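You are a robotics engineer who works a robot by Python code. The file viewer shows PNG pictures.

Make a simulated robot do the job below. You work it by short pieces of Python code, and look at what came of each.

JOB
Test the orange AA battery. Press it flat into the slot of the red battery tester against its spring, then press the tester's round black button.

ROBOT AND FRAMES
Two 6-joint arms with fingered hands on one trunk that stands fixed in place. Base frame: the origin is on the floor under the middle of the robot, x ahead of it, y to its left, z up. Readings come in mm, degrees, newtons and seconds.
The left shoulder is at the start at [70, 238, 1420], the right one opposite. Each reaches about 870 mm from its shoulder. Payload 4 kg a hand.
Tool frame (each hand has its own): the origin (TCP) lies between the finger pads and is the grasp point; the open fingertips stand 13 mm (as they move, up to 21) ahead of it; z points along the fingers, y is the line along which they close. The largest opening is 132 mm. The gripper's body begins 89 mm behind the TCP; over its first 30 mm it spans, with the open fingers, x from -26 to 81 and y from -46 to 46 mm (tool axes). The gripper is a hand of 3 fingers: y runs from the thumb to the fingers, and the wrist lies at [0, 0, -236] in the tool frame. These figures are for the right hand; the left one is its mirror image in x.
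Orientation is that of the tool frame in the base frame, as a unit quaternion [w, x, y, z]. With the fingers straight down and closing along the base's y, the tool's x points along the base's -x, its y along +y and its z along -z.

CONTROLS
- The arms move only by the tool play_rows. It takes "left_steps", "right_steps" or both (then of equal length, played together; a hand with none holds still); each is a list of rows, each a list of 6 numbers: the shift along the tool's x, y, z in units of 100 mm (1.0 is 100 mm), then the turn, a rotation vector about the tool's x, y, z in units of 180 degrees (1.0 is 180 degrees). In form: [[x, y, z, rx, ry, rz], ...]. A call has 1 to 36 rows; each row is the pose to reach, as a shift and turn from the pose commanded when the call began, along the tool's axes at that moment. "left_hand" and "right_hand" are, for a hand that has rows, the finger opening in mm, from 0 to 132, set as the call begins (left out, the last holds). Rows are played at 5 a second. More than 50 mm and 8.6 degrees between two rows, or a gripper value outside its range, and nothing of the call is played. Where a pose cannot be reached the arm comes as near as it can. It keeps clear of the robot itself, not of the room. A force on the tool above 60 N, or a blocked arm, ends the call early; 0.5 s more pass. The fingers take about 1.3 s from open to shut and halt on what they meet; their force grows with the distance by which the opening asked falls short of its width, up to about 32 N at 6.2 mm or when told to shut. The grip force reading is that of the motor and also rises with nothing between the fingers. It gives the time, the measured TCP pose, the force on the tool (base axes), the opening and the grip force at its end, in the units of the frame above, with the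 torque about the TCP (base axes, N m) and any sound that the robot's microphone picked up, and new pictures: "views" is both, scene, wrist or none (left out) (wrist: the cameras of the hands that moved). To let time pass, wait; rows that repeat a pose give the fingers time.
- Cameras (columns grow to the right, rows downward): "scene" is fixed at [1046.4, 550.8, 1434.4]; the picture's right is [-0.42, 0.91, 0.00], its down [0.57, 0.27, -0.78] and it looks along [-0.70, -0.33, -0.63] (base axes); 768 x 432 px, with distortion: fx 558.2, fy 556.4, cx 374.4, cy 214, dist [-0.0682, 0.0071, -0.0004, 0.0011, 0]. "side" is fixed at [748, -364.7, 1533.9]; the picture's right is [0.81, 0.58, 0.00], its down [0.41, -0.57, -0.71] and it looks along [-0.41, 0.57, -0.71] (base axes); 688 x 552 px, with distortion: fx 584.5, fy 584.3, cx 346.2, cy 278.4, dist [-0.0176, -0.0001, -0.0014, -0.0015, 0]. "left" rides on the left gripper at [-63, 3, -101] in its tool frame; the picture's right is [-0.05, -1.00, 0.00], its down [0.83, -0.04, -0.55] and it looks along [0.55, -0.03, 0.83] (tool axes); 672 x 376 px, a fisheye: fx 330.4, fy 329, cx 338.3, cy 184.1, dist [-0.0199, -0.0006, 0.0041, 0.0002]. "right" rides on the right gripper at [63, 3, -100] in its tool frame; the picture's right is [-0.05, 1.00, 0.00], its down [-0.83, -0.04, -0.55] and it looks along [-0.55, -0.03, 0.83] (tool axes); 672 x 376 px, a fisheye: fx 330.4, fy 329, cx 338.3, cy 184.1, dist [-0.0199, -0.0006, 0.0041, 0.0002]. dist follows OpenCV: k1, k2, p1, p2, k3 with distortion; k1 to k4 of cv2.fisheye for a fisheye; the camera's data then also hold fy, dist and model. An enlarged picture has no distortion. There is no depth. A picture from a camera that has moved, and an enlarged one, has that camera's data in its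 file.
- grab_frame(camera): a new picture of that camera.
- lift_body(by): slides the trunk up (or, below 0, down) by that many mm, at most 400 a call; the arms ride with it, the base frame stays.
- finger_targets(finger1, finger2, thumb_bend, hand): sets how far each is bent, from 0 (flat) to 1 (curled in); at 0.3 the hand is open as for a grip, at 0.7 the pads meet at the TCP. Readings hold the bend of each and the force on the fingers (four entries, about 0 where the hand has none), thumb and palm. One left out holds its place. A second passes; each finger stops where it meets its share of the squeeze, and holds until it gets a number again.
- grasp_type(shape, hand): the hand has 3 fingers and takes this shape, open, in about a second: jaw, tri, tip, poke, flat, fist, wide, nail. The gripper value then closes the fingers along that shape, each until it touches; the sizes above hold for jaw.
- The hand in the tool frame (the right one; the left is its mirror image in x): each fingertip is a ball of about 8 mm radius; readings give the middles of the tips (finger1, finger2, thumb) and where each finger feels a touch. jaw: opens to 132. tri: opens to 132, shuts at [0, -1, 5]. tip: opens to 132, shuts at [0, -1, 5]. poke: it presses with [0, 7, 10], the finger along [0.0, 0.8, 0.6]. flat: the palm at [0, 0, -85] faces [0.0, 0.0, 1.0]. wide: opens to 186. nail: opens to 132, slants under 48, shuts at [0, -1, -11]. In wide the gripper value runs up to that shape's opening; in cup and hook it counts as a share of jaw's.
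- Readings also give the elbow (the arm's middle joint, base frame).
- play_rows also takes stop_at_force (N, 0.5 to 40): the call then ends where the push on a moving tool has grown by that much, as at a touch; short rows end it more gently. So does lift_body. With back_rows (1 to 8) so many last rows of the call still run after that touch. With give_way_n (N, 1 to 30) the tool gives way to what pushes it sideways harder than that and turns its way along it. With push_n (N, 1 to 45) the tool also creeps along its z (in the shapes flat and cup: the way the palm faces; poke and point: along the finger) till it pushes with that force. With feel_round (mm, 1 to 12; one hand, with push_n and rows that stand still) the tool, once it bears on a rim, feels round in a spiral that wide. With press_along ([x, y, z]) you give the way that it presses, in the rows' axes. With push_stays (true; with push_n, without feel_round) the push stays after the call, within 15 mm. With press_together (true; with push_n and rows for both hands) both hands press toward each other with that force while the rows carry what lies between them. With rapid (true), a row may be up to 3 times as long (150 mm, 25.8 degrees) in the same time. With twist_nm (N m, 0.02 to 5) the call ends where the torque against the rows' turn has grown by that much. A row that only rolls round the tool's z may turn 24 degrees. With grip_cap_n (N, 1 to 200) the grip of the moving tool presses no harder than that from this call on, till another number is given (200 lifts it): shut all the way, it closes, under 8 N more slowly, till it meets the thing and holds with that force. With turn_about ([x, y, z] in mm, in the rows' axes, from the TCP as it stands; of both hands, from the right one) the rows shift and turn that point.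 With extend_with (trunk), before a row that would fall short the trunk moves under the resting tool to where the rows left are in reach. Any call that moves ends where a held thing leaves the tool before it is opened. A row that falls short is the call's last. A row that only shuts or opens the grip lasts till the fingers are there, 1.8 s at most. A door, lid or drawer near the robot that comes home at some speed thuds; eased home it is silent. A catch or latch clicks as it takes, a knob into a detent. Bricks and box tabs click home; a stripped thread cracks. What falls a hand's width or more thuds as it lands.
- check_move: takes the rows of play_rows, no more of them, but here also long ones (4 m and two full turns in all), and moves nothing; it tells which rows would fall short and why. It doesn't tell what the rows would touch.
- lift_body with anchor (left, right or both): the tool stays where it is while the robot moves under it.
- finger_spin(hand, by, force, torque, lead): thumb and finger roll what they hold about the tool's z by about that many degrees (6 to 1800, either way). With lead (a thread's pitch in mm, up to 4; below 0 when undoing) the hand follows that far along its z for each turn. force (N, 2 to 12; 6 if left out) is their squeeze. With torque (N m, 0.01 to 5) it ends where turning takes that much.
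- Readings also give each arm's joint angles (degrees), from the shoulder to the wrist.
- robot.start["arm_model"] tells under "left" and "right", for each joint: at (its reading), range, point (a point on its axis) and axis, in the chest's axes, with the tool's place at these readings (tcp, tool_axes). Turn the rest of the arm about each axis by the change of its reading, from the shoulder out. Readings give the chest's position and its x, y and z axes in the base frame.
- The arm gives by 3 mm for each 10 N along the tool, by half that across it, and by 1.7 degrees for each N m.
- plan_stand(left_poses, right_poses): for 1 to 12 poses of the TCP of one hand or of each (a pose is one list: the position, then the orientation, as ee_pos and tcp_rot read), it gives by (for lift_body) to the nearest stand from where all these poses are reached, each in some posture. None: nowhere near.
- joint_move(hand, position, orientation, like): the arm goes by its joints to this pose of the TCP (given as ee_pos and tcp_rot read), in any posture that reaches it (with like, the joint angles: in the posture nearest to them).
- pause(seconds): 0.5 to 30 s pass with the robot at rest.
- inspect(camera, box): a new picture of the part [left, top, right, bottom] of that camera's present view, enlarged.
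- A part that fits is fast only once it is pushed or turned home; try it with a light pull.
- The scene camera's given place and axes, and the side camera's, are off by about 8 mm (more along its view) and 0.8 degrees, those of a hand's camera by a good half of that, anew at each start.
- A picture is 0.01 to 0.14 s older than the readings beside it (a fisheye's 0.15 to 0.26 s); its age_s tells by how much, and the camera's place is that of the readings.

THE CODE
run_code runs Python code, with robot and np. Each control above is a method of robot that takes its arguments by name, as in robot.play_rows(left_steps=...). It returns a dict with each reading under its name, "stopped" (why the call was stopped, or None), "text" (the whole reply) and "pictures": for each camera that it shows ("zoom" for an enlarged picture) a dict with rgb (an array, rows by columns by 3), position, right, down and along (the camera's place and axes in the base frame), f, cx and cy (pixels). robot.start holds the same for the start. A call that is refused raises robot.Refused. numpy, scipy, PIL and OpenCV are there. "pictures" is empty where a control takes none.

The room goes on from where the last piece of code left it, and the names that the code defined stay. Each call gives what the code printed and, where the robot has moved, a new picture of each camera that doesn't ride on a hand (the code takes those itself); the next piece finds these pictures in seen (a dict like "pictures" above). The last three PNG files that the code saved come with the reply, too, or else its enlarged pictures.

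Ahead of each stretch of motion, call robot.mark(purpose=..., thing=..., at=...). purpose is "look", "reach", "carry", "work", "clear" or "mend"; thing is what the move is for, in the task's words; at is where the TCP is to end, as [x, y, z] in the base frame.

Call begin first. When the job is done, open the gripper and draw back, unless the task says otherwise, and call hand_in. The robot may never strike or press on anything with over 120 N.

Request:
begin()

```text
The code runs in /workdir/runs/start0.
time_s: 0.0
left_ee_pos: [313.3, 392.7, 1003.6]
left_tcp_rot: [-0.001, 0.001, 1.0, -0.001]
left_wrist_force: [-0.7, 0.4, -0.1]
left_torque: [-0.01, -0.02, 0.03]
left_grip_width: 131.7
left_gripper_force: 0.0
left_shape: jaw
left_bend: [0.3, 0.3, 0.3]
left_finger forces: [0.1, 0.0, 0.0, 0.0, 0.1, 0.0]
left_fingertips: [[-11.6, 74.2, 4.7], [12.5, 74.3, 5.1], [-0.5, -74.9, 3.4]]
left_joint angles: [-33.0, 83.7, 0.0, 126.9, 64.3, -67.6, 130.2]
left_elbow: [76.1, 557.7, 1374.1]
right_ee_pos: [432.9, -237.0, 902.5]
right_tcp_rot: [0.0, -0.001, 1.0, -0.001]
right_wrist_force: [-0.9, 0.3, 0.2]
right_torque: [0.01, -0.01, 0.0]
right_grip_width: 131.8
right_gripper_force: 0.1
right_shape: jaw
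right_bend: [0.3, 0.3, 0.3]
right_finger forces: [0.1, 0.0, 0.0, 0.1, 0.0, 0.1]
right_fingertips: [[11.8, 74.3, 4.5], [-12.2, 74.4, 5.3], [0.1, -75.4, 4.1]]
right_joint angles: [3.0, 0.1, 0.0, 99.4, 0.1, -102.3, -90.0]
right_elbow: [112.9, -236.2, 1099.7]
trunk travel left (down, up): [-865.0, 75.0]
chest position: [1.3, 1.5, 1420.1]
chest axes: [[1.0, 0.0, -0.0016], [0.0, 1.0, -0.001], [0.0016, 0.001, 1.0]]
at 0 s; pictures: scene, side
```

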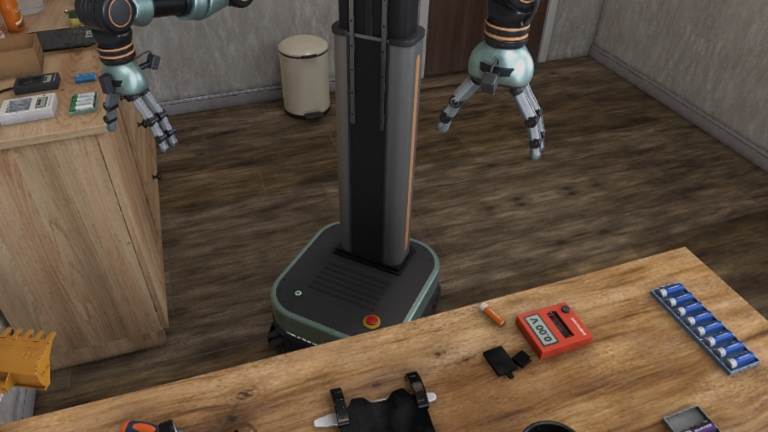

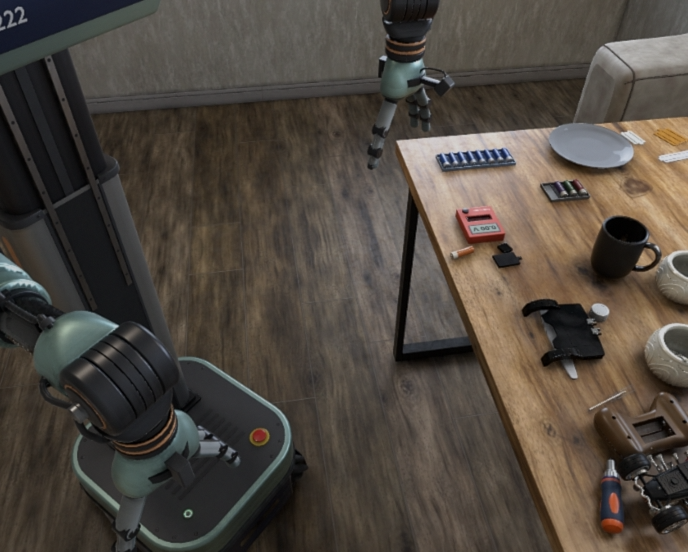

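```python
import numpy as np, cv2
from PIL import Image
print(robot.start.keys())
for k,p in robot.start['pictures'].items():
    print(k,{a:b for a,b in p.items() if a!='rgb'})
z1=robot.inspect(camera='scene',box=[470,285,600,385])
z2=robot.inspect(camera='side',box=[435,190,545,280])
for z in (z1,z2):
    print(z['text']); p=z['pictures']['zoom']; print({a:b for a,b in p.items() if a!='rgb'},p['rgb'].shape)
print(robot.start['arm_model'])
```

```text
dict_keys(['stopped', 'text', 'time_s', 'left_ee_pos', 'left_tcp_rot', 'left_wrist_force', 'left_torque', 'left_grip_width', 'left_gripper_force', 'left_shape', 'left_bend', 'left_finger forces', 'left_fingertips', 'left_joint angles', 'left_elbow', 'right_ee_pos', 'right_tcp_rot', 'right_wrist_force', 'right_torque', 'right_grip_width', 'right_gripper_force', 'right_shape', 'right_bend', 'right_finger forces', 'right_fingertips', 'right_joint angles', 'right_elbow', 'trunk travel left (down, up)', 'chest position', 'chest axes', 'pictures', 'arm_model'])
scene {'position': array([1046.4,  550.8, 1434.4]), 'right': array([-0.4247,  0.9053,  0.    ]), 'down': array([ 0.5716,  0.2681, -0.7755]), 'along': array([-0.7021, -0.3293, -0.6313]), 'f': 558.2, 'cx': 374.4, 'cy': 214.0, 'fy': 556.4, 'dist': array([-0.0682,  0.0071, -0.0004,  0.0011,  0.    ]), 'model': 'radial', 'age_s': 0.115}
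right {'position': array([ 370.5, -232.5, 1002.2]), 'right': array([0.0534, 0.9985, 0.    ]), 'down': array([ 0.8306, -0.0445,  0.5551]), 'along': array([ 0.5543, -0.0297, -0.8318]), 'f': 330.4, 'cx': 338.3, 'cy': 184.1, 'fy': 329.0, 'dist': array([-0.0199, -0.0006,  0.0041,  0.0002]), 'model': 'fisheye', 'age_s': 0.24}
left {'position': array([ 377.7,  396.6, 1103.1]), 'right': array([ 0.0503, -0.9987,  0.0031]), 'down': array([-0.8304, -0.04  ,  0.5559]), 'along': array([-0.555 , -0.0305, -0.8312]), 'f': 330.4, 'cx': 338.3, 'cy': 184.1, 'fy': 329.0, 'dist': array([-0.0199, -0.0006,  0.0041,  0.0002]), 'model': 'fisheye', 'age_s': 0.202}
side {'position': array([ 748. , -364.7, 1533.9]), 'right': array([0.8119, 0.5838, 0.    ]), 'down': array([ 0.4123, -0.5733, -0.7081]), 'along': array([-0.4134,  0.5749, -0.7062]), 'f': 584.5, 'cx': 346.2, 'cy': 278.4, 'fy': 584.3, 'dist': array([-0.0176, -0.0001, -0.0014, -0.0015,  0.    ]), 'model': 'radial', 'age_s': 0.094}
4.22 times; it has an f, cx and cy of its own
{'position': array([1046.4,  550.8, 1434.4]), 'right': array([-0.4247,  0.9053,  0.    ]), 'down': array([ 0.5716,  0.2681, -0.7755]), 'along': array([-0.7021, -0.3293, -0.6313]), 'f': 2356.7, 'cx': -302.7, 'cy': -301.9, 'age_s': 0.115} (435, 768, 3)
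6.07 times; it has an f, cx and cy of its own
{'position': array([ 748. , -364.7, 1533.9]), 'right': array([0.8119, 0.5838, 0.    ]), 'down': array([ 0.4123, -0.5733, -0.7081]), 'along': array([-0.4134,  0.5749, -0.7062]), 'f': 3545.8, 'cx': -531.0, 'cy': 537.3, 'age_s': 0.094} (548, 688, 3)
{'left': {'at': [-32.99, 83.69, 0.0, 126.88, 64.33, -67.64, 130.16], 'range': [[-66.0, 170.0], [-23.0, 147.0], [0.0, 0.0], [2.0, 144.0], [-164.0, 164.0], [-115.0, 115.0], [-172.0, 172.0]], 'point': [[67.8, 166.5, 0.7], [67.8, 236.3, 0.8], [62.0, 331.8, -8.0], [73.8, 554.9, -44.8], [158.8, 518.5, -95.0], [310.6, 390.7, -176.5], [310.7, 390.7, -231.5]], 'axis': [[0.0, -1.0, -0.001], [0.8397, 0.0005, -0.5431], [0.0, 0.0, 0.0], [-0.5398, -0.1091, -0.8347], [-0.7075, 0.5961, 0.3797], [-0.6449, -0.7642, -0.002], [-0.0019, -0.0009, 1.0]], 'slides': [False, False, False, False, False, False, False], 'tcp': [311.1, 390.9, -412.8], 'tool_axes': [[-1.0, 0.0, -0.0019], [0.0, 1.0, 0.0009], [0.0019, 0.0009, -1.0]]}, 'right': {'at': [2.96, 0.06, 0.0, 99.41, 0.14, -102.33, -89.95], 'range': [[-66.0, 170.0], [-23.0, 147.0], [0.0, 0.0], [2.0, 144.0], [-164.0, 164.0], [-115.0, 115.0], [-172.0, 172.0]], 'point': [[67.8, -169.3, 0.4], [67.8, -239.1, 0.3], [72.9, -239.1, -95.7], [114.7, -239.1, -318.2], [219.8, -239.1, -325.6], [429.2, -239.1, -279.3], [429.3, -239.0, -334.3]], 'axis': [[0.0, -1.0, -0.001], [-0.9986, 0.0001, -0.0532], [0.0, 0.0, 0.0], [-0.0001, -1.0, 0.0001], [0.9765, 0.0, 0.2157], [0.0005, -1.0, -0.0023], [0.0023, 0.0023, -1.0]], 'slides': [False, False, False, False, False, False, False], 'tcp': [429.8, -238.6, -515.7], 'tool_axes': [[-1.0, 0.0003, -0.0023], [0.0003, 1.0, 0.0023], [0.0023, 0.0023, -1.0]]}}
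at 0 s; pictures: 002_zoom.png, 003_zoom.png
```

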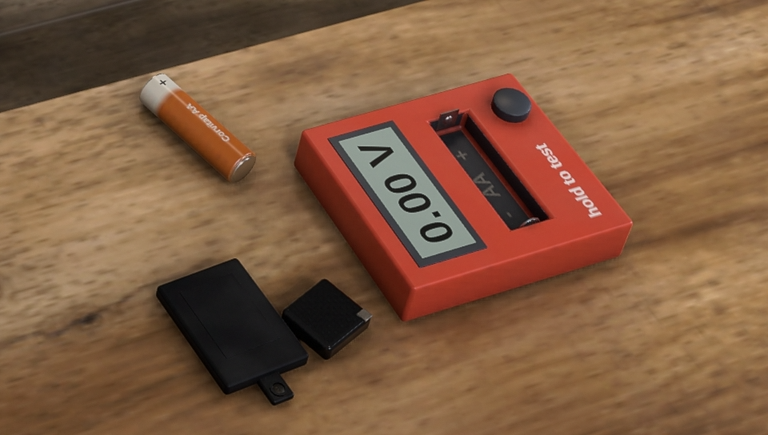

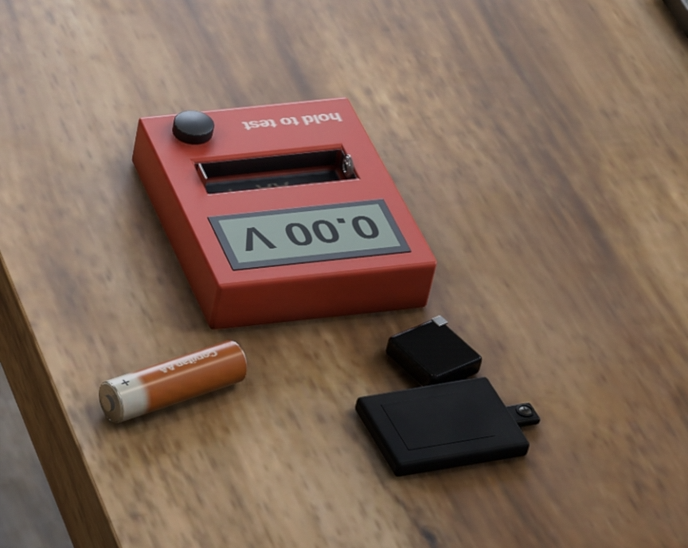

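```python
Z={}
Z['s1']=robot.inspect(camera='scene',box=[505,292,605,367])['pictures']['zoom']
Z['d1']=robot.inspect(camera='side',box=[440,195,520,270])['pictures']['zoom']
for k,p in Z.items(): print(k,p['f'],p['cx'],p['cy'],p['rgb'].shape)
def up(p,box,s,name):
    im=Image.fromarray(p['rgb'].astype('uint8')).crop(box); im=im.resize((im.width*s,im.height*s),Image.BICUBIC); im.save(name)
Image.fromarray(Z['s1']['rgb']).resize((Z['s1']['rgb'].shape[1]*2,Z['s1']['rgb'].shape[0]*2),Image.BICUBIC).save('a.png')
Image.fromarray(Z['d1']['rgb']).resize((Z['d1']['rgb'].shape[1]*2,Z['d1']['rgb'].shape[0]*2),Image.BICUBIC).save('b.png')
Image.fromarray(robot.start['pictures']['left']['rgb']).save('c.png')
```

```text
s1 3135.4 -642.3 -441.5 (435, 768, 3)
d1 4258.9 -633.2 608.8 (548, 688, 3)
at 0 s; pictures: a.png, b.png, c.png
```

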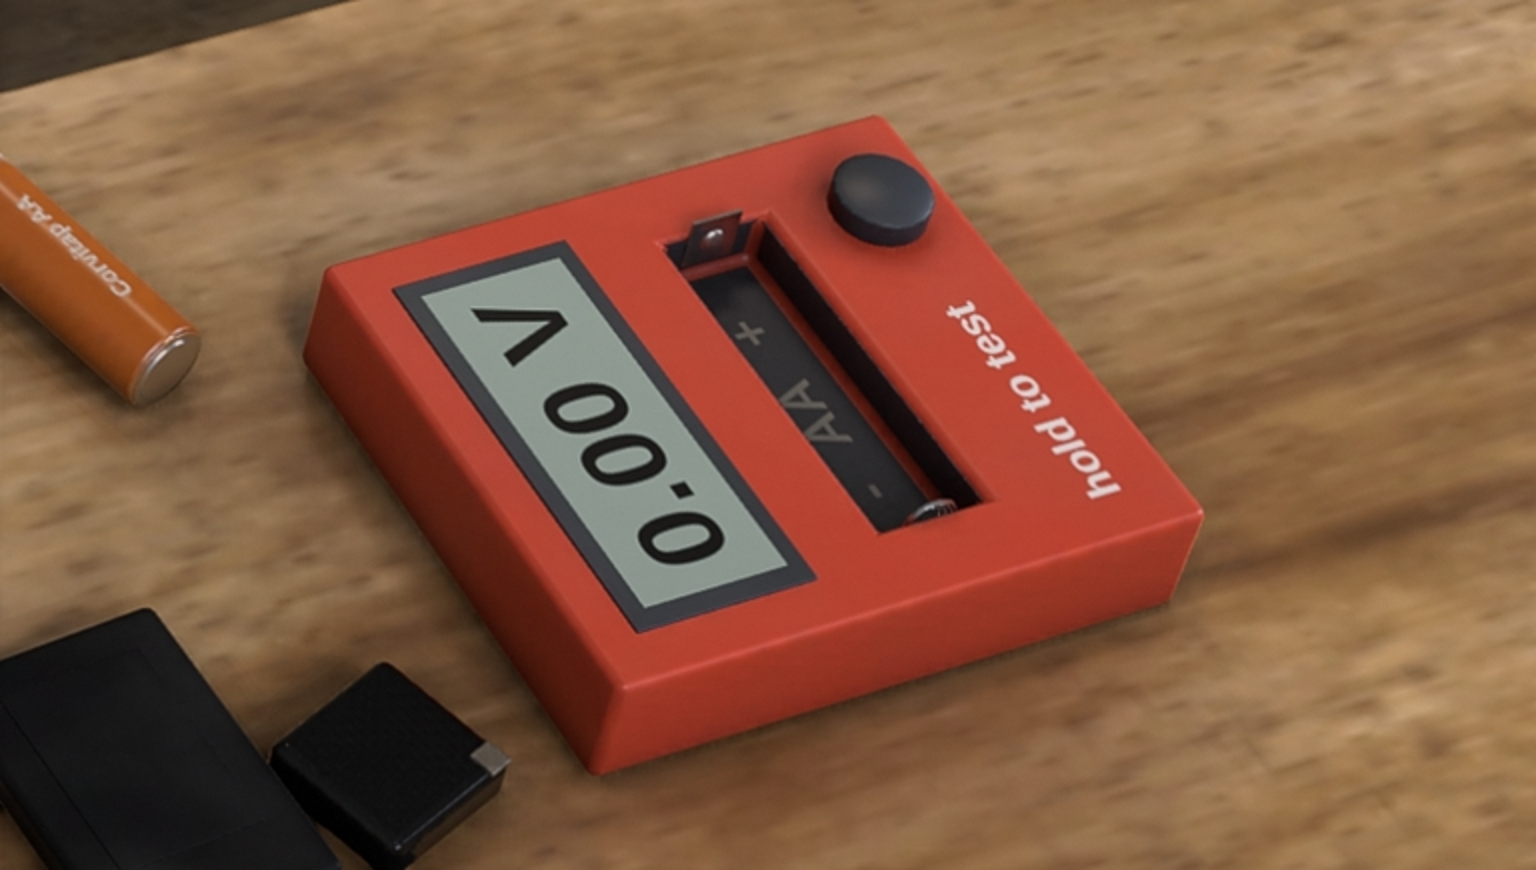

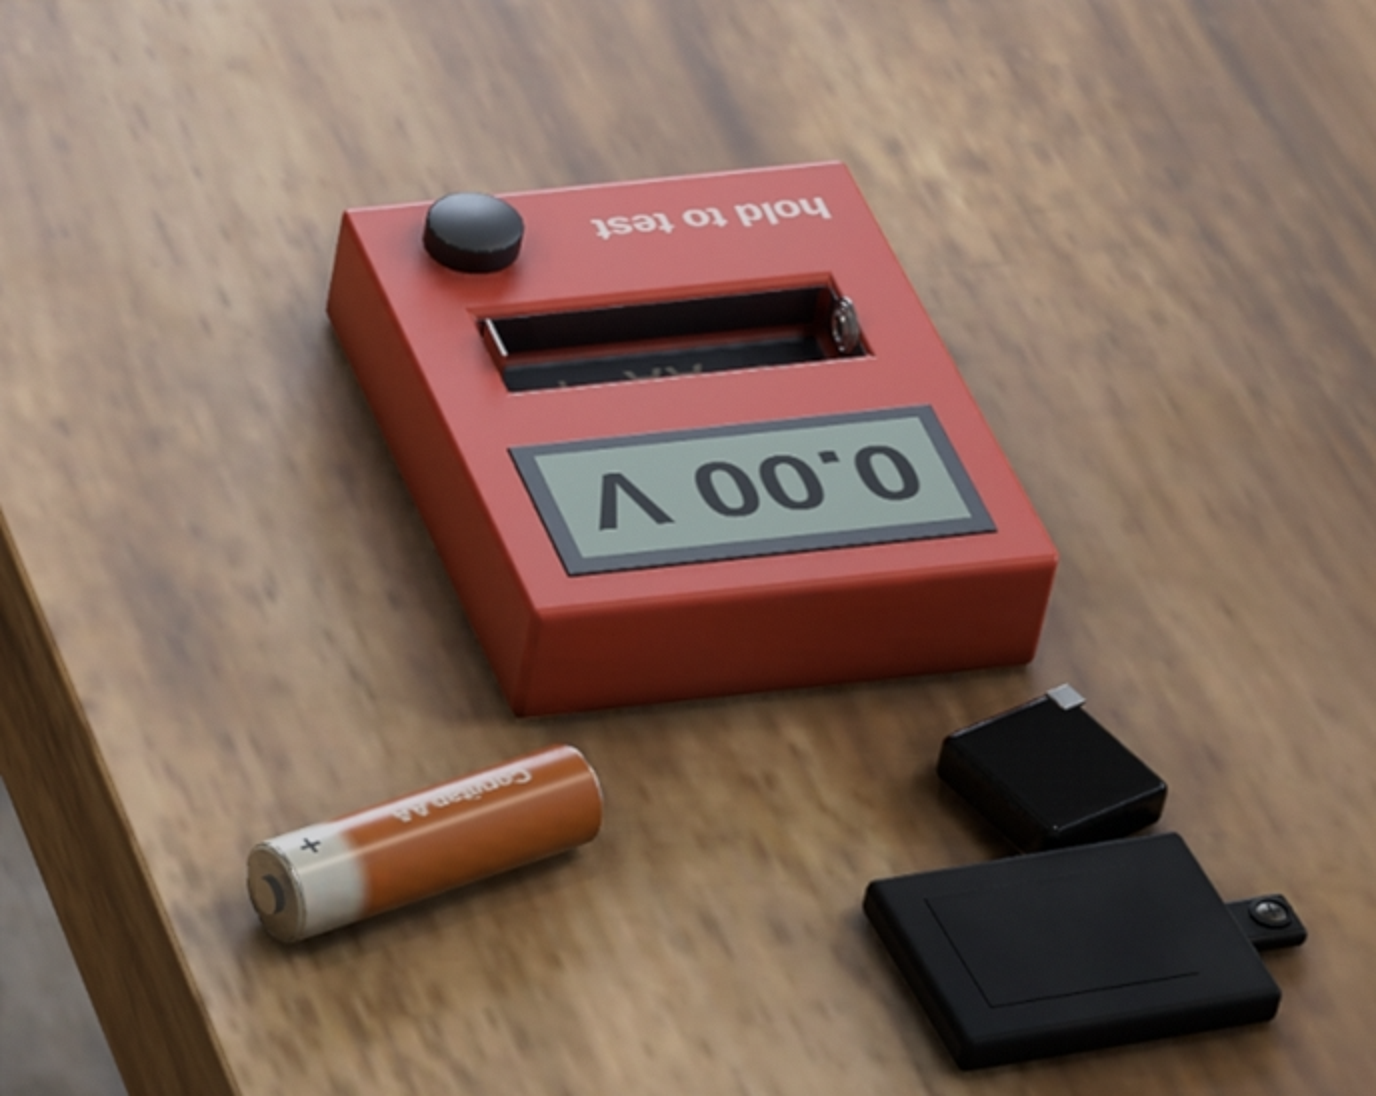

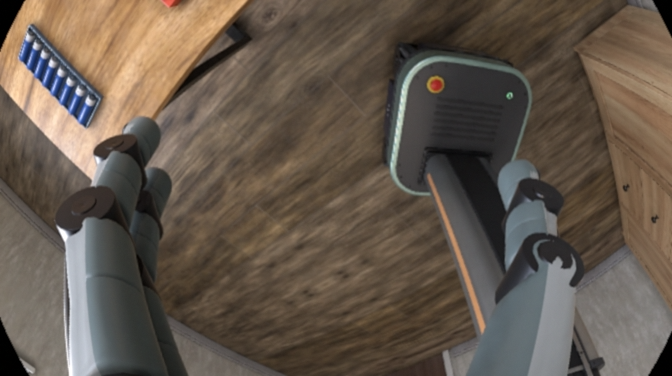

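```python
def ray(p,u,v):
    if 'model' in p and p.get('dist') is not None:
        K=np.array([[p['f'],0,p['cx']],[0,p['fy'],p['cy']],[0,0,1.]])
        pts=np.array([[[u,v]]],float)
        if p['model']=='fisheye': x,y=cv2.fisheye.undistortPoints(pts,K,np.array(p['dist'],float))[0,0]
        else: x,y=cv2.undistortPoints(pts,K,np.array(p['dist'],float))[0,0]
    else:
        x=(u-p['cx'])/p['f']; y=(v-p['cy'])/p['f']
    d=x*np.array(p['right'])+y*np.array(p['down'])+np.array(p['along'])
    return np.array(p['position'],float),d/np.linalg.norm(d)
def tri(rays):
    A=np.zeros((3,3));b=np.zeros(3)
    for o,d in rays:
        M=np.eye(3)-np.outer(d,d);A+=M;b+=M@o
    X=np.linalg.solve(A,b)
    return X,[float(np.linalg.norm((np.eye(3)-np.outer(d,d))@(X-o))) for o,d in rays]
def onz(r,z):
    o,d=r; return o+d*(z-o[2])/d[2]
def h(u): return (u+0.5)/2-0.5
pts={'top near-right':((328,269),(537,612)),'top near-left':((880,115),(345,211)),'top far-left':((1203,511),(843,161)),'top far-right':((622,688),(1059,555)),
'bot near-right':((304,361),(518,716)),'bot far-right':((594,774),(1032,662)),
'slot nr':((657,242),(505,394)),'slot nl':((770,211),(467,310)),'slot fl':((998,502),(833,273)),'slot fr':((880,535),(876,357)),
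'button':((882,189),(474,222)),
'lcd nr':((392,289),(570,576)),'lcd nl':((566,240),(508,448)),'lcd fl':((817,579),(931,404)),'lcd fr':((638,632),(997,531))}
T={}
for k,(a,b) in pts.items():
    X,e=tri([ray(Z['s1'],h(a[0]),h(a[1])),ray(Z['d1'],h(b[0]),h(b[1]))]);T[k]=X
    print(k,X.round(1),np.round(e,1))
p1=z1['pictures']['zoom']
print('bat -',tri([ray(p1,241.5,167.5),ray(Z['d1'],h(577),h(793))]))
print('bat +',tri([ray(p1,155,89),ray(Z['d1'],h(275),h(891))]))
```

```text
top near-right [428.  509.6 757.8] [0.6 0.6]
top near-left [363.9 574.4 756.5] [1.3 1.3]
top far-left [418.3 626.5 757.5] [1.3 1.3]
top far-right [482.2 561.7 758.8] [0.8 0.8]
bot near-right [428.3 509.5 738.6] [0.7 0.7]
bot far-right [482.1 561.5 739.5] [0.5 0.5]
slot nr [402.3 550.2 757. ] [0.9 0.9]
slot nl [389.4 563.6 757.1] [1.3 1.3]
slot fl [428.9 601.3 757.8] [1.3 1.3]
slot fr [442.  587.7 757.9] [0.8 0.8]
button [382.9 577.  761.5] [1.3 1.3]
lcd nr [428.4 518.5 758.4] [0.5 0.5]
lcd nl [408.6 538.5 758.1] [0.8 0.8]
lcd fl [453.4 581.5 758.7] [1. 1.]
lcd fr [472.7 561.7 758.8] [0.6 0.6]
bat - (array([444.81179225, 492.282114  , 745.9600272 ]), [0.21574557736742417, 0.21574557736753058])
bat + (array([419.92401431, 451.87516895, 744.48330983]), [0.19727344651534362, 0.19727344651535242])
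at 0 s; pictures: none, as the robot has not moved
```

```python
from scipy.spatial.transform import Rotation as Rot
from scipy.optimize import least_squares
def q2R(q): return Rot.from_quat([q[1],q[2],q[3],q[0]]).as_matrix()
def R2q(R):
    q=Rot.from_matrix(R).as_quat(); return [float(q[3]),float(q[0]),float(q[1]),float(q[2])]
AM=robot.start['arm_model']['left']
def fk(q,chest=np.array([1.3,1.5,1420.1]),CA=np.array(robot.start['chest axes']).T):
    R=np.eye(3);t=np.zeros(3);el=None
    for i in range(7):
        a=np.array(AM['axis'][i]);p=np.array(AM['point'][i])
        if i==3: el=R@p+t
        if np.linalg.norm(a)<.5: continue
        Ri=Rot.from_rotvec(a/np.linalg.norm(a)*np.radians(q[i]-AM['at'][i])).as_matrix()
        t=R@(p-Ri@p)+t;R=R@Ri
    return chest+CA@(R@np.array(AM['tcp'])+t),CA@R@np.array(AM['tool_axes']).T,chest+CA@el
def ik(P,R,q0,dz=0):
    idx=[0,1,3,4,5,6]
    def f(x):
        q=np.zeros(7);q[idx]=x;p,r,_=fk(q,np.array([1.3,1.5,1420.1+dz]))
        return np.r_[p-P,200*Rot.from_matrix(r@R.T).as_rotvec()]
    s=least_squares(f,np.array(q0)[idx]);q=np.zeros(7);q[idx]=s.x
    return q,np.linalg.norm(s.fun)
def Rdown(yaw,tilt=0):
    # tool x heading yaw (deg), z down, then pitched about tool y by tilt
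    x=np.array([np.cos(np.radians(yaw)),np.sin(np.radians(yaw)),0]);z=np.array([0,0,-1.]);y=np.cross(z,x)
    return np.c_[x,y,z]@Rot.from_euler('y',tilt,degrees=True).as_matrix()
q0=np.array(robot.start['left_joint angles']);P0=np.array(robot.start['left_ee_pos'])
print(fk(q0)[0],P0)
for yaw in (238,58):
  for dz in (0,-100,-200):
    q=q0.copy()
    for s in np.linspace(0,1,15):
        q,e=ik(P0+(np.array([428,466,752])-P0)*s,Rdown(180+(yaw-180)*s),q,dz*s)
    print(yaw,dz,q.round(0),round(e,2),fk(q,np.array([1.3,1.5,1420.1+dz]))[2].round(0))
    for tilt in (-20,0,20):
        q2,e=ik(np.array([410,570,770.]),Rdown(yaw-14.4,tilt),q,dz); print('    slot',tilt,q2.round(0),round(e,2))
# heights of spring and plus nub on the slot's mid plane
c=(T['slot nr']+T['slot nl']+T['slot fl']+T['slot fr'])/4
u=(T['slot fl']+T['slot fr']-T['slot nr']-T['slot nl'])/2;print(c,np.linalg.norm(u),np.degrees(np.arctan2(u[1],u[0])));u[2]=0;u/=np.linalg.norm(u);v=np.array([-u[1],u[0],0])
def onplane(r,p,n):
    o,d=r;return o+d*((p-o)@n)/(d@n)
for name,pp,cc in (('spring c',(846,327),'d1'),('spring top',(842,297),'d1'),('plate top',(495,338),'d1'),('nub',(713,238),'s1'),('plate top',(716,217),'s1'),('spring top',(933,502),'s1')):
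    cs=np.mean([onz(ray(Z[cc],h(pts[k][0 if cc=='s1' else 1][0]),h(pts[k][0 if cc=='s1' else 1][1])),757.5) for k in ('slot nr','slot nl','slot fl','slot fr')],0)
    X=onplane(ray(Z[cc],h(pp[0]),h(pp[1])),cs,v)-cs;print(name,cc,round(X@u,1),round(X[2],1))
```

```text
[ 311.84801821  391.8673191  1006.43190329] [ 313.3  392.7 1003.6]
238 0 [ 14.  24.   0.  47.  26. -65. 130.] 0.0 [ 170.  369. 1145.]
    slot -20 [ -0.  33.   0.  59.  25. -46. 122.] 0.0
    slot 0 [ 23.  33.   0.  29.  35. -60. 100.] 0.0
    slot 20 [ 35.  33.   0.  11.  33. -67.  93.] 43.15
238 -100 [  5.  32.   0.  75.  32. -83. 140.] 0.0 [ 123.  408. 1053.]
    slot -20 [-11.  46.   0.  84.  33. -60. 135.] 0.0
    slot 0 [  7.  43.   0.  64.  44. -78. 116.] 0.0
    slot 20 [ 44.  37.   0.  11.  30. -83.  92.] 5.02
238 -200 [  3.  42.   0.  92.  42. -95. 149.] 0.0 [111. 454. 985.]
    slot -20 [-21.  68.   0. 100.  47. -61. 150.] 0.0
    slot 0 [  1.  56.   0.  81.  57. -86. 126.] 0.0
    slot 20 [  27.   45.    0.   50.   45. -106.  107.] 0.0
58 0 [ 14.  24.   0.  47.  26. -65. -50.] 0.0 [ 170.  369. 1145.]
    slot -20 [ 35.  33.   0.  11.  33. -67. -87.] 43.22
    slot 0 [ 23.  33.   0.  29.  35. -60. -80.] 0.0
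    slot 20 [ -0.  33.   0.  59.  26. -46. -58.] 0.0
58 -100 [  5.  32.   0.  75.  32. -83. -40.] 0.0 [ 123.  408. 1053.]
    slot -20 [ 44.  37.   0.  11.  30. -83. -88.] 5.09
    slot 0 [  7.  43.   0.  64.  44. -78. -64.] 0.0
    slot 20 [-11.  46.   0.  84.  33. -60. -45.] 0.0
58 -200 [  3.  42.   0.  92.  42. -95. -31.] 0.0 [111. 454. 985.]
    slot -20 [  27.   45.    0.   50.   45. -106.  -73.] 0.0
    slot 0 [  1.  56.   0.  81.  57. -86. -54.] 0.0
    slot 20 [-21.  68.   0. 100.  47. -61. -30.] 0.0
[415.64129295 575.69899571 757.43690741] 54.6151479705136 43.562377631627314
spring c d1 26.5 -1.8
spring top d1 24.8 3.9
plate top d1 -26.4 2.0
nub s1 -26.8 -2.3
plate top s1 -27.4 1.4
spring top s1 25.4 1.7
at 0 s; pictures: none, as the robot has not moved
```

```python
S=robot.start['pictures']['scene'];D=robot.start['pictures']['side']
print('cabinet floor corner',onz(ray(S,170,335),0).round(0),onz(ray(S,40,372),0).round(0))
print('table edge',onz(ray(S,36,415),738).round(0),onz(ray(S,688,247),738).round(0))
for dz in (-120,-150,-180):
  for tilt in (0,-10,-18):
    q2,e=ik(np.array([412,572,770.]),Rdown(43.6,tilt),[7,43,0,64,44,-78,-64],dz); print(dz,tilt,q2.round(0),round(e,2))
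Z['d2']=robot.inspect(camera='side',box=[460,205,498,227])['pictures']['zoom']
Z['s2']=robot.inspect(camera='scene',box=[470,296,515,332])['pictures']['zoom']
Z['s3']=robot.inspect(camera='scene',box=[538,304,582,344])['pictures']['zoom']
for k in ('d2','s2','s3'):
    p=Z[k];print(k,p['f'],p['cx'],p['cy'],p['rgb'].shape)
```

```text
cabinet floor corner [ 298. -533.   -0.] [ 594. -804.    0.]
table edge [880. -52. 738.] [111. 762. 738.]
-120 0 [  6.  45.   0.  67.  46. -80. -62.] 0.0
-120 -10 [ 19.  42.   0.  51.  43. -89. -72.] 0.0
-120 -18 [ 34.  39.   0.  29.  36. -91. -82.] 0.0
-150 0 [  4.  49.   0.  73.  50. -83. -59.] 0.0
-150 -10 [ 16.  45.   0.  58.  47. -93. -69.] 0.0
-150 -18 [ 29.  42.   0.  41.  40. -97. -77.] 0.0
-180 0 [  3.  53.   0.  78.  53. -85. -56.] 0.0
-180 -10 [ 15.  48.   0.  64.  50. -96. -66.] 0.0
-180 -18 [  26.   44.    0.   49.   44. -102.  -74.] 0.0
d2 9062.6 -1719.5 1242.1 (548, 688, 3)
s2 6623.2 -1024.7 -979.5 (435, 768, 3)
s3 5904.2 -1598.1 -962.3 (435, 768, 3)
at 0 s; pictures: 006_zoom.png, 007_zoom.png, 008_zoom.png
```

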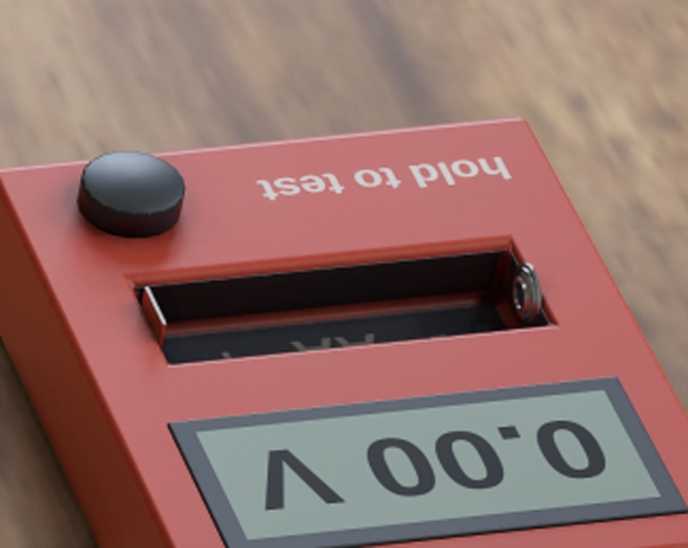

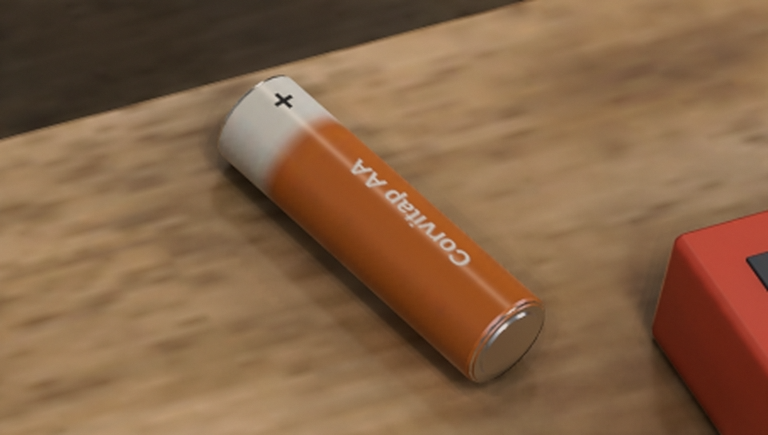

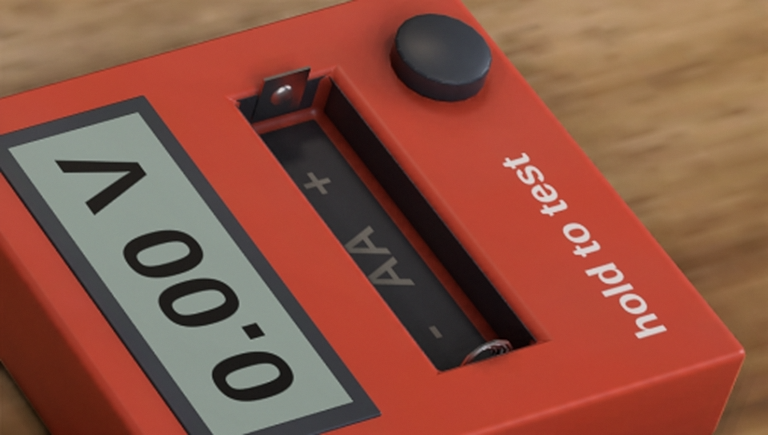

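```python
last=robot.start
def pose(r=None):
    r=r or last
    return np.array(r['left_ee_pos'],float),q2R(r['left_tcp_rot'])
def rows_to(way,P=None,R=None):
    if P is None: P,R=pose()
    return [[float(a) for a in np.r_[R.T@(p-P)/100,Rot.from_matrix(R.T@r).as_rotvec()/np.pi]] for p,r in way]
def seg(P,R,P1,R1,n,ease=True):
    rv=Rot.from_matrix(R.T@R1).as_rotvec();out=[]
    for i in range(1,n+1):
        s=i/n
        if ease: s=0.5*s+0.5*(3*s*s-2*s**3)
        out.append((P+(np.array(P1)-P)*s,R@Rot.from_rotvec(rv*s).as_matrix()))
    return out
def show(r):
    global last; last=r
    print('\n'.join(l for l in r['text'].split('\n') if not l.startswith('right_') and not l.startswith('chest ax')))
pre=np.array([429.,466.5,822.])
robot.mark(purpose='reach',thing='orange AA battery',at=[429,467,750])
show(robot.lift_body(by=-130))
P,R=pose()
rows=rows_to(seg(P,R,pre,Rdown(58.4),19))
print(robot.check_move(left_steps=rows)['text'])
```

```text
time_s: 2.1
left_ee_pos: [314.8, 393.1, 875.2]
left_tcp_rot: [-0.001, 0.001, 1.0, -0.001]
left_wrist_force: [0.2, 0.2, 1.0]
left_torque: [0.0, 0.01, 0.01]
left_grip_width: 131.7
left_gripper_force: 0.0
left_shape: jaw
left_bend: [0.3, 0.3, 0.3]
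left_finger forces: [0.0, 0.0, 0.0, 0.0, 0.1, 0.0]
left_fingertips: [[-11.6, 74.2, 4.7], [12.5, 74.3, 5.1], [-0.5, -74.9, 3.4]]
left_joint angles: [-32.9, 83.8, 0.0, 126.9, 64.5, -67.6, 130.2]
left_elbow: [75.6, 557.5, 1243.6]
trunk travel left (down, up): [-735.0, 205.0]
chest position: [1.8, 1.7, 1287.8]
every row is in reach
left fingertips at the last pose, as now bent (base frame): [[484.0, 417.0, 818.0], [496.0, 437.0, 818.0], [363.0, 505.0, 819.0]]
at 2 s; pictures: scene, side
```

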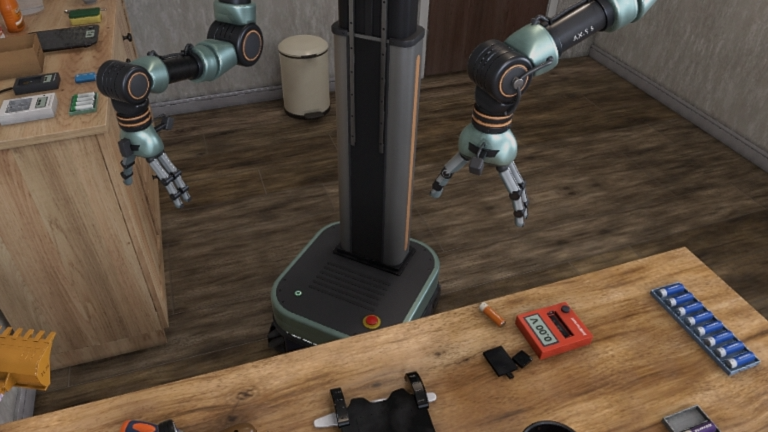

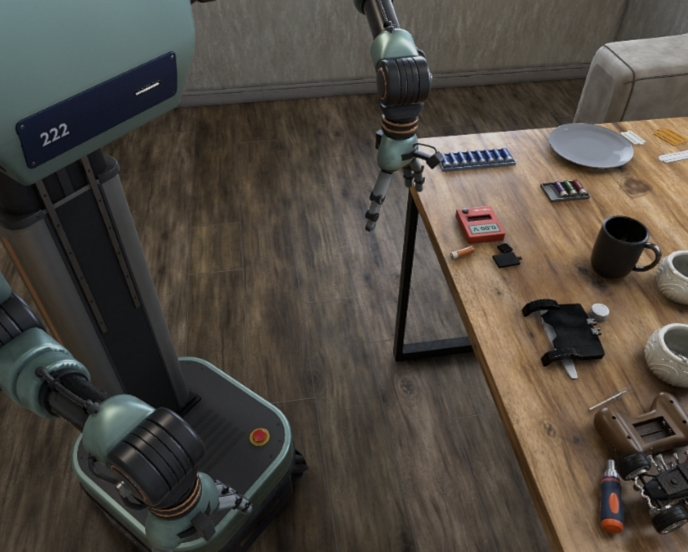

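```python
r=robot.play_rows(left_steps=rows,left_hand=34,views='wrist');show(r)
V={}
V['A']=dict(r=r,full=robot.grab_frame(camera='left')['pictures']['left'])
p=V['A']['full'];print({a:b for a,b in p.items() if a!='rgb'})
def save(p,name,s=2):
    im=Image.fromarray(np.asarray(p['rgb']).astype('uint8'));im.resize((im.width*s,im.height*s),Image.BICUBIC).save(name)
save(p,'a.png')
```

```text
time_s: 7.1
left_ee_pos: [426.0, 466.5, 823.9]
left_tcp_rot: [-0.001, 0.872, 0.489, 0.0]
left_wrist_force: [-0.3, -0.1, -0.7]
left_torque: [-0.02, 0.01, 0.01]
left_grip_width: 33.7
left_gripper_force: 0.0
left_shape: jaw
left_bend: [0.6, 0.6, 0.6]
left_finger forces: [0.1, 0.1, 0.1, 0.0, 0.1, 0.0]
left_fingertips: [[-11.7, 24.8, 5.1], [11.7, 25.7, 4.7], [0.0, -27.2, 5.0]]
left_joint angles: [2.2, 43.3, 0.0, 93.4, 43.3, -94.6, -29.0]
left_elbow: [109.2, 455.6, 1058.1]
left joints allow a turn about the tool's z of: [140.0, -200.0]
trunk travel left (down, up): [-735.0, 205.0]
chest position: [2.1, 1.8, 1287.9]
{'position': array([397. , 410.9, 922.5]), 'right': array([-8.797e-01,  4.755e-01,  7.000e-04]), 'down': array([0.3956, 0.731 , 0.556 ]), 'along': array([ 0.2639,  0.4894, -0.8312]), 'f': 330.4, 'cx': 338.3, 'cy': 184.1, 'fy': 329.0, 'dist': array([-0.0199, -0.0006,  0.0041,  0.0002]), 'model': 'fisheye', 'age_s': 0.205}
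at 7 s; pictures: scene, side, a.png
```

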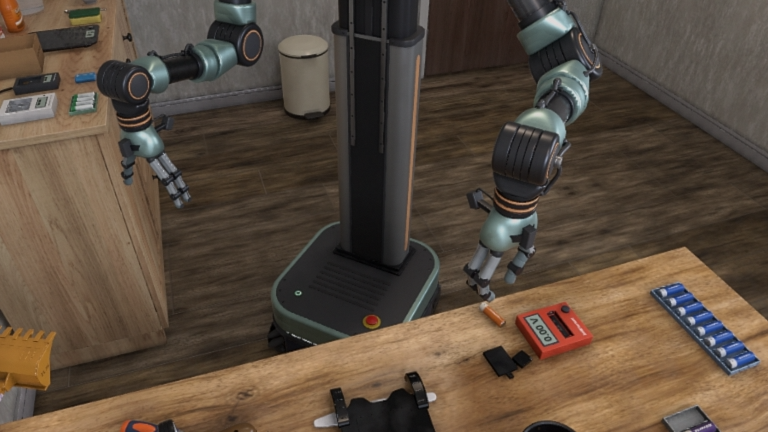

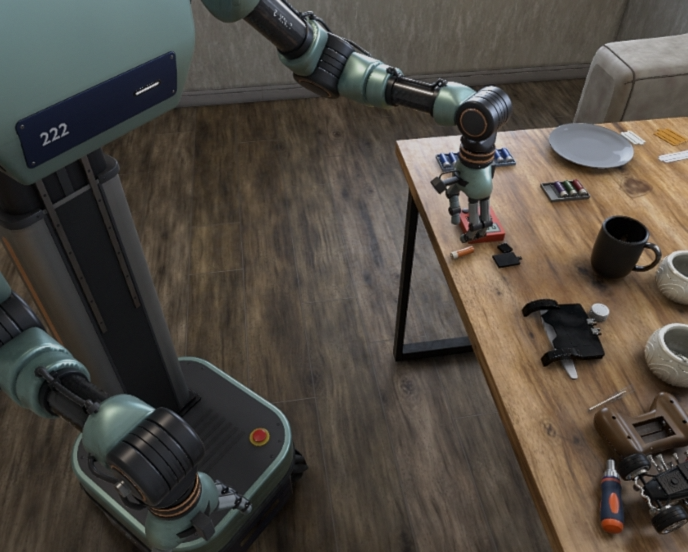

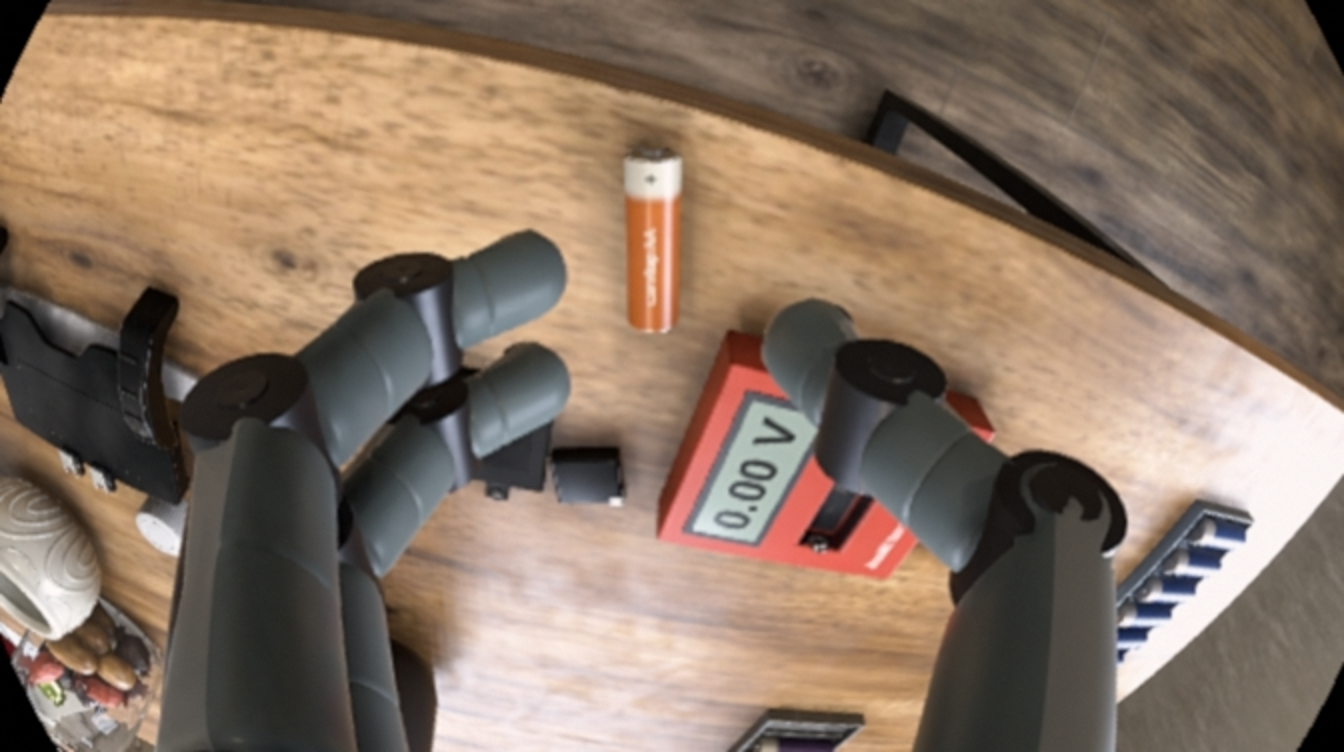

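```python
def zoom(cam,box):
    p=robot.inspect(camera=cam,box=box)['pictures']['zoom'];return p
V['A']['bat']=zoom('left',[225,60,425,230])
V['A']['tes']=zoom('left',[320,160,500,295])
V['A']['sc']=zoom('scene',[440,215,600,365])
for k in ('bat','tes','sc'):
    p=V['A'][k];print(k,{a:b for a,b in p.items() if a!='rgb'},p['rgb'].shape)
save(V['A']['bat'],'a.png');save(V['A']['tes'],'b.png');save(V['A']['sc'],'c.png')
```

```text
bat {'position': array([397. , 410.9, 922.5]), 'right': array([-8.797e-01,  4.755e-01,  7.000e-04]), 'down': array([0.3956, 0.731 , 0.556 ]), 'along': array([ 0.2639,  0.4894, -0.8312]), 'f': 1014.2, 'cx': 383.7, 'cy': 472.7, 'age_s': 0.205} (672, 672, 3)
tes {'position': array([397. , 410.9, 922.5]), 'right': array([-8.797e-01,  4.755e-01,  7.000e-04]), 'down': array([0.3956, 0.731 , 0.556 ]), 'along': array([ 0.2639,  0.4894, -0.8312]), 'f': 1085.2, 'cx': 62.4, 'cy': 169.5, 'age_s': 0.205} (672, 672, 3)
sc {'position': array([1046.4,  550.8, 1434.4]), 'right': array([-0.4247,  0.9053,  0.    ]), 'down': array([ 0.5716,  0.2681, -0.7755]), 'along': array([-0.7021, -0.3293, -0.6313]), 'f': 1588.8, 'cx': -35.4, 'cy': -3.1, 'age_s': 0.118} (435, 768, 3)
at 7 s; pictures: a.png, b.png, c.png
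```

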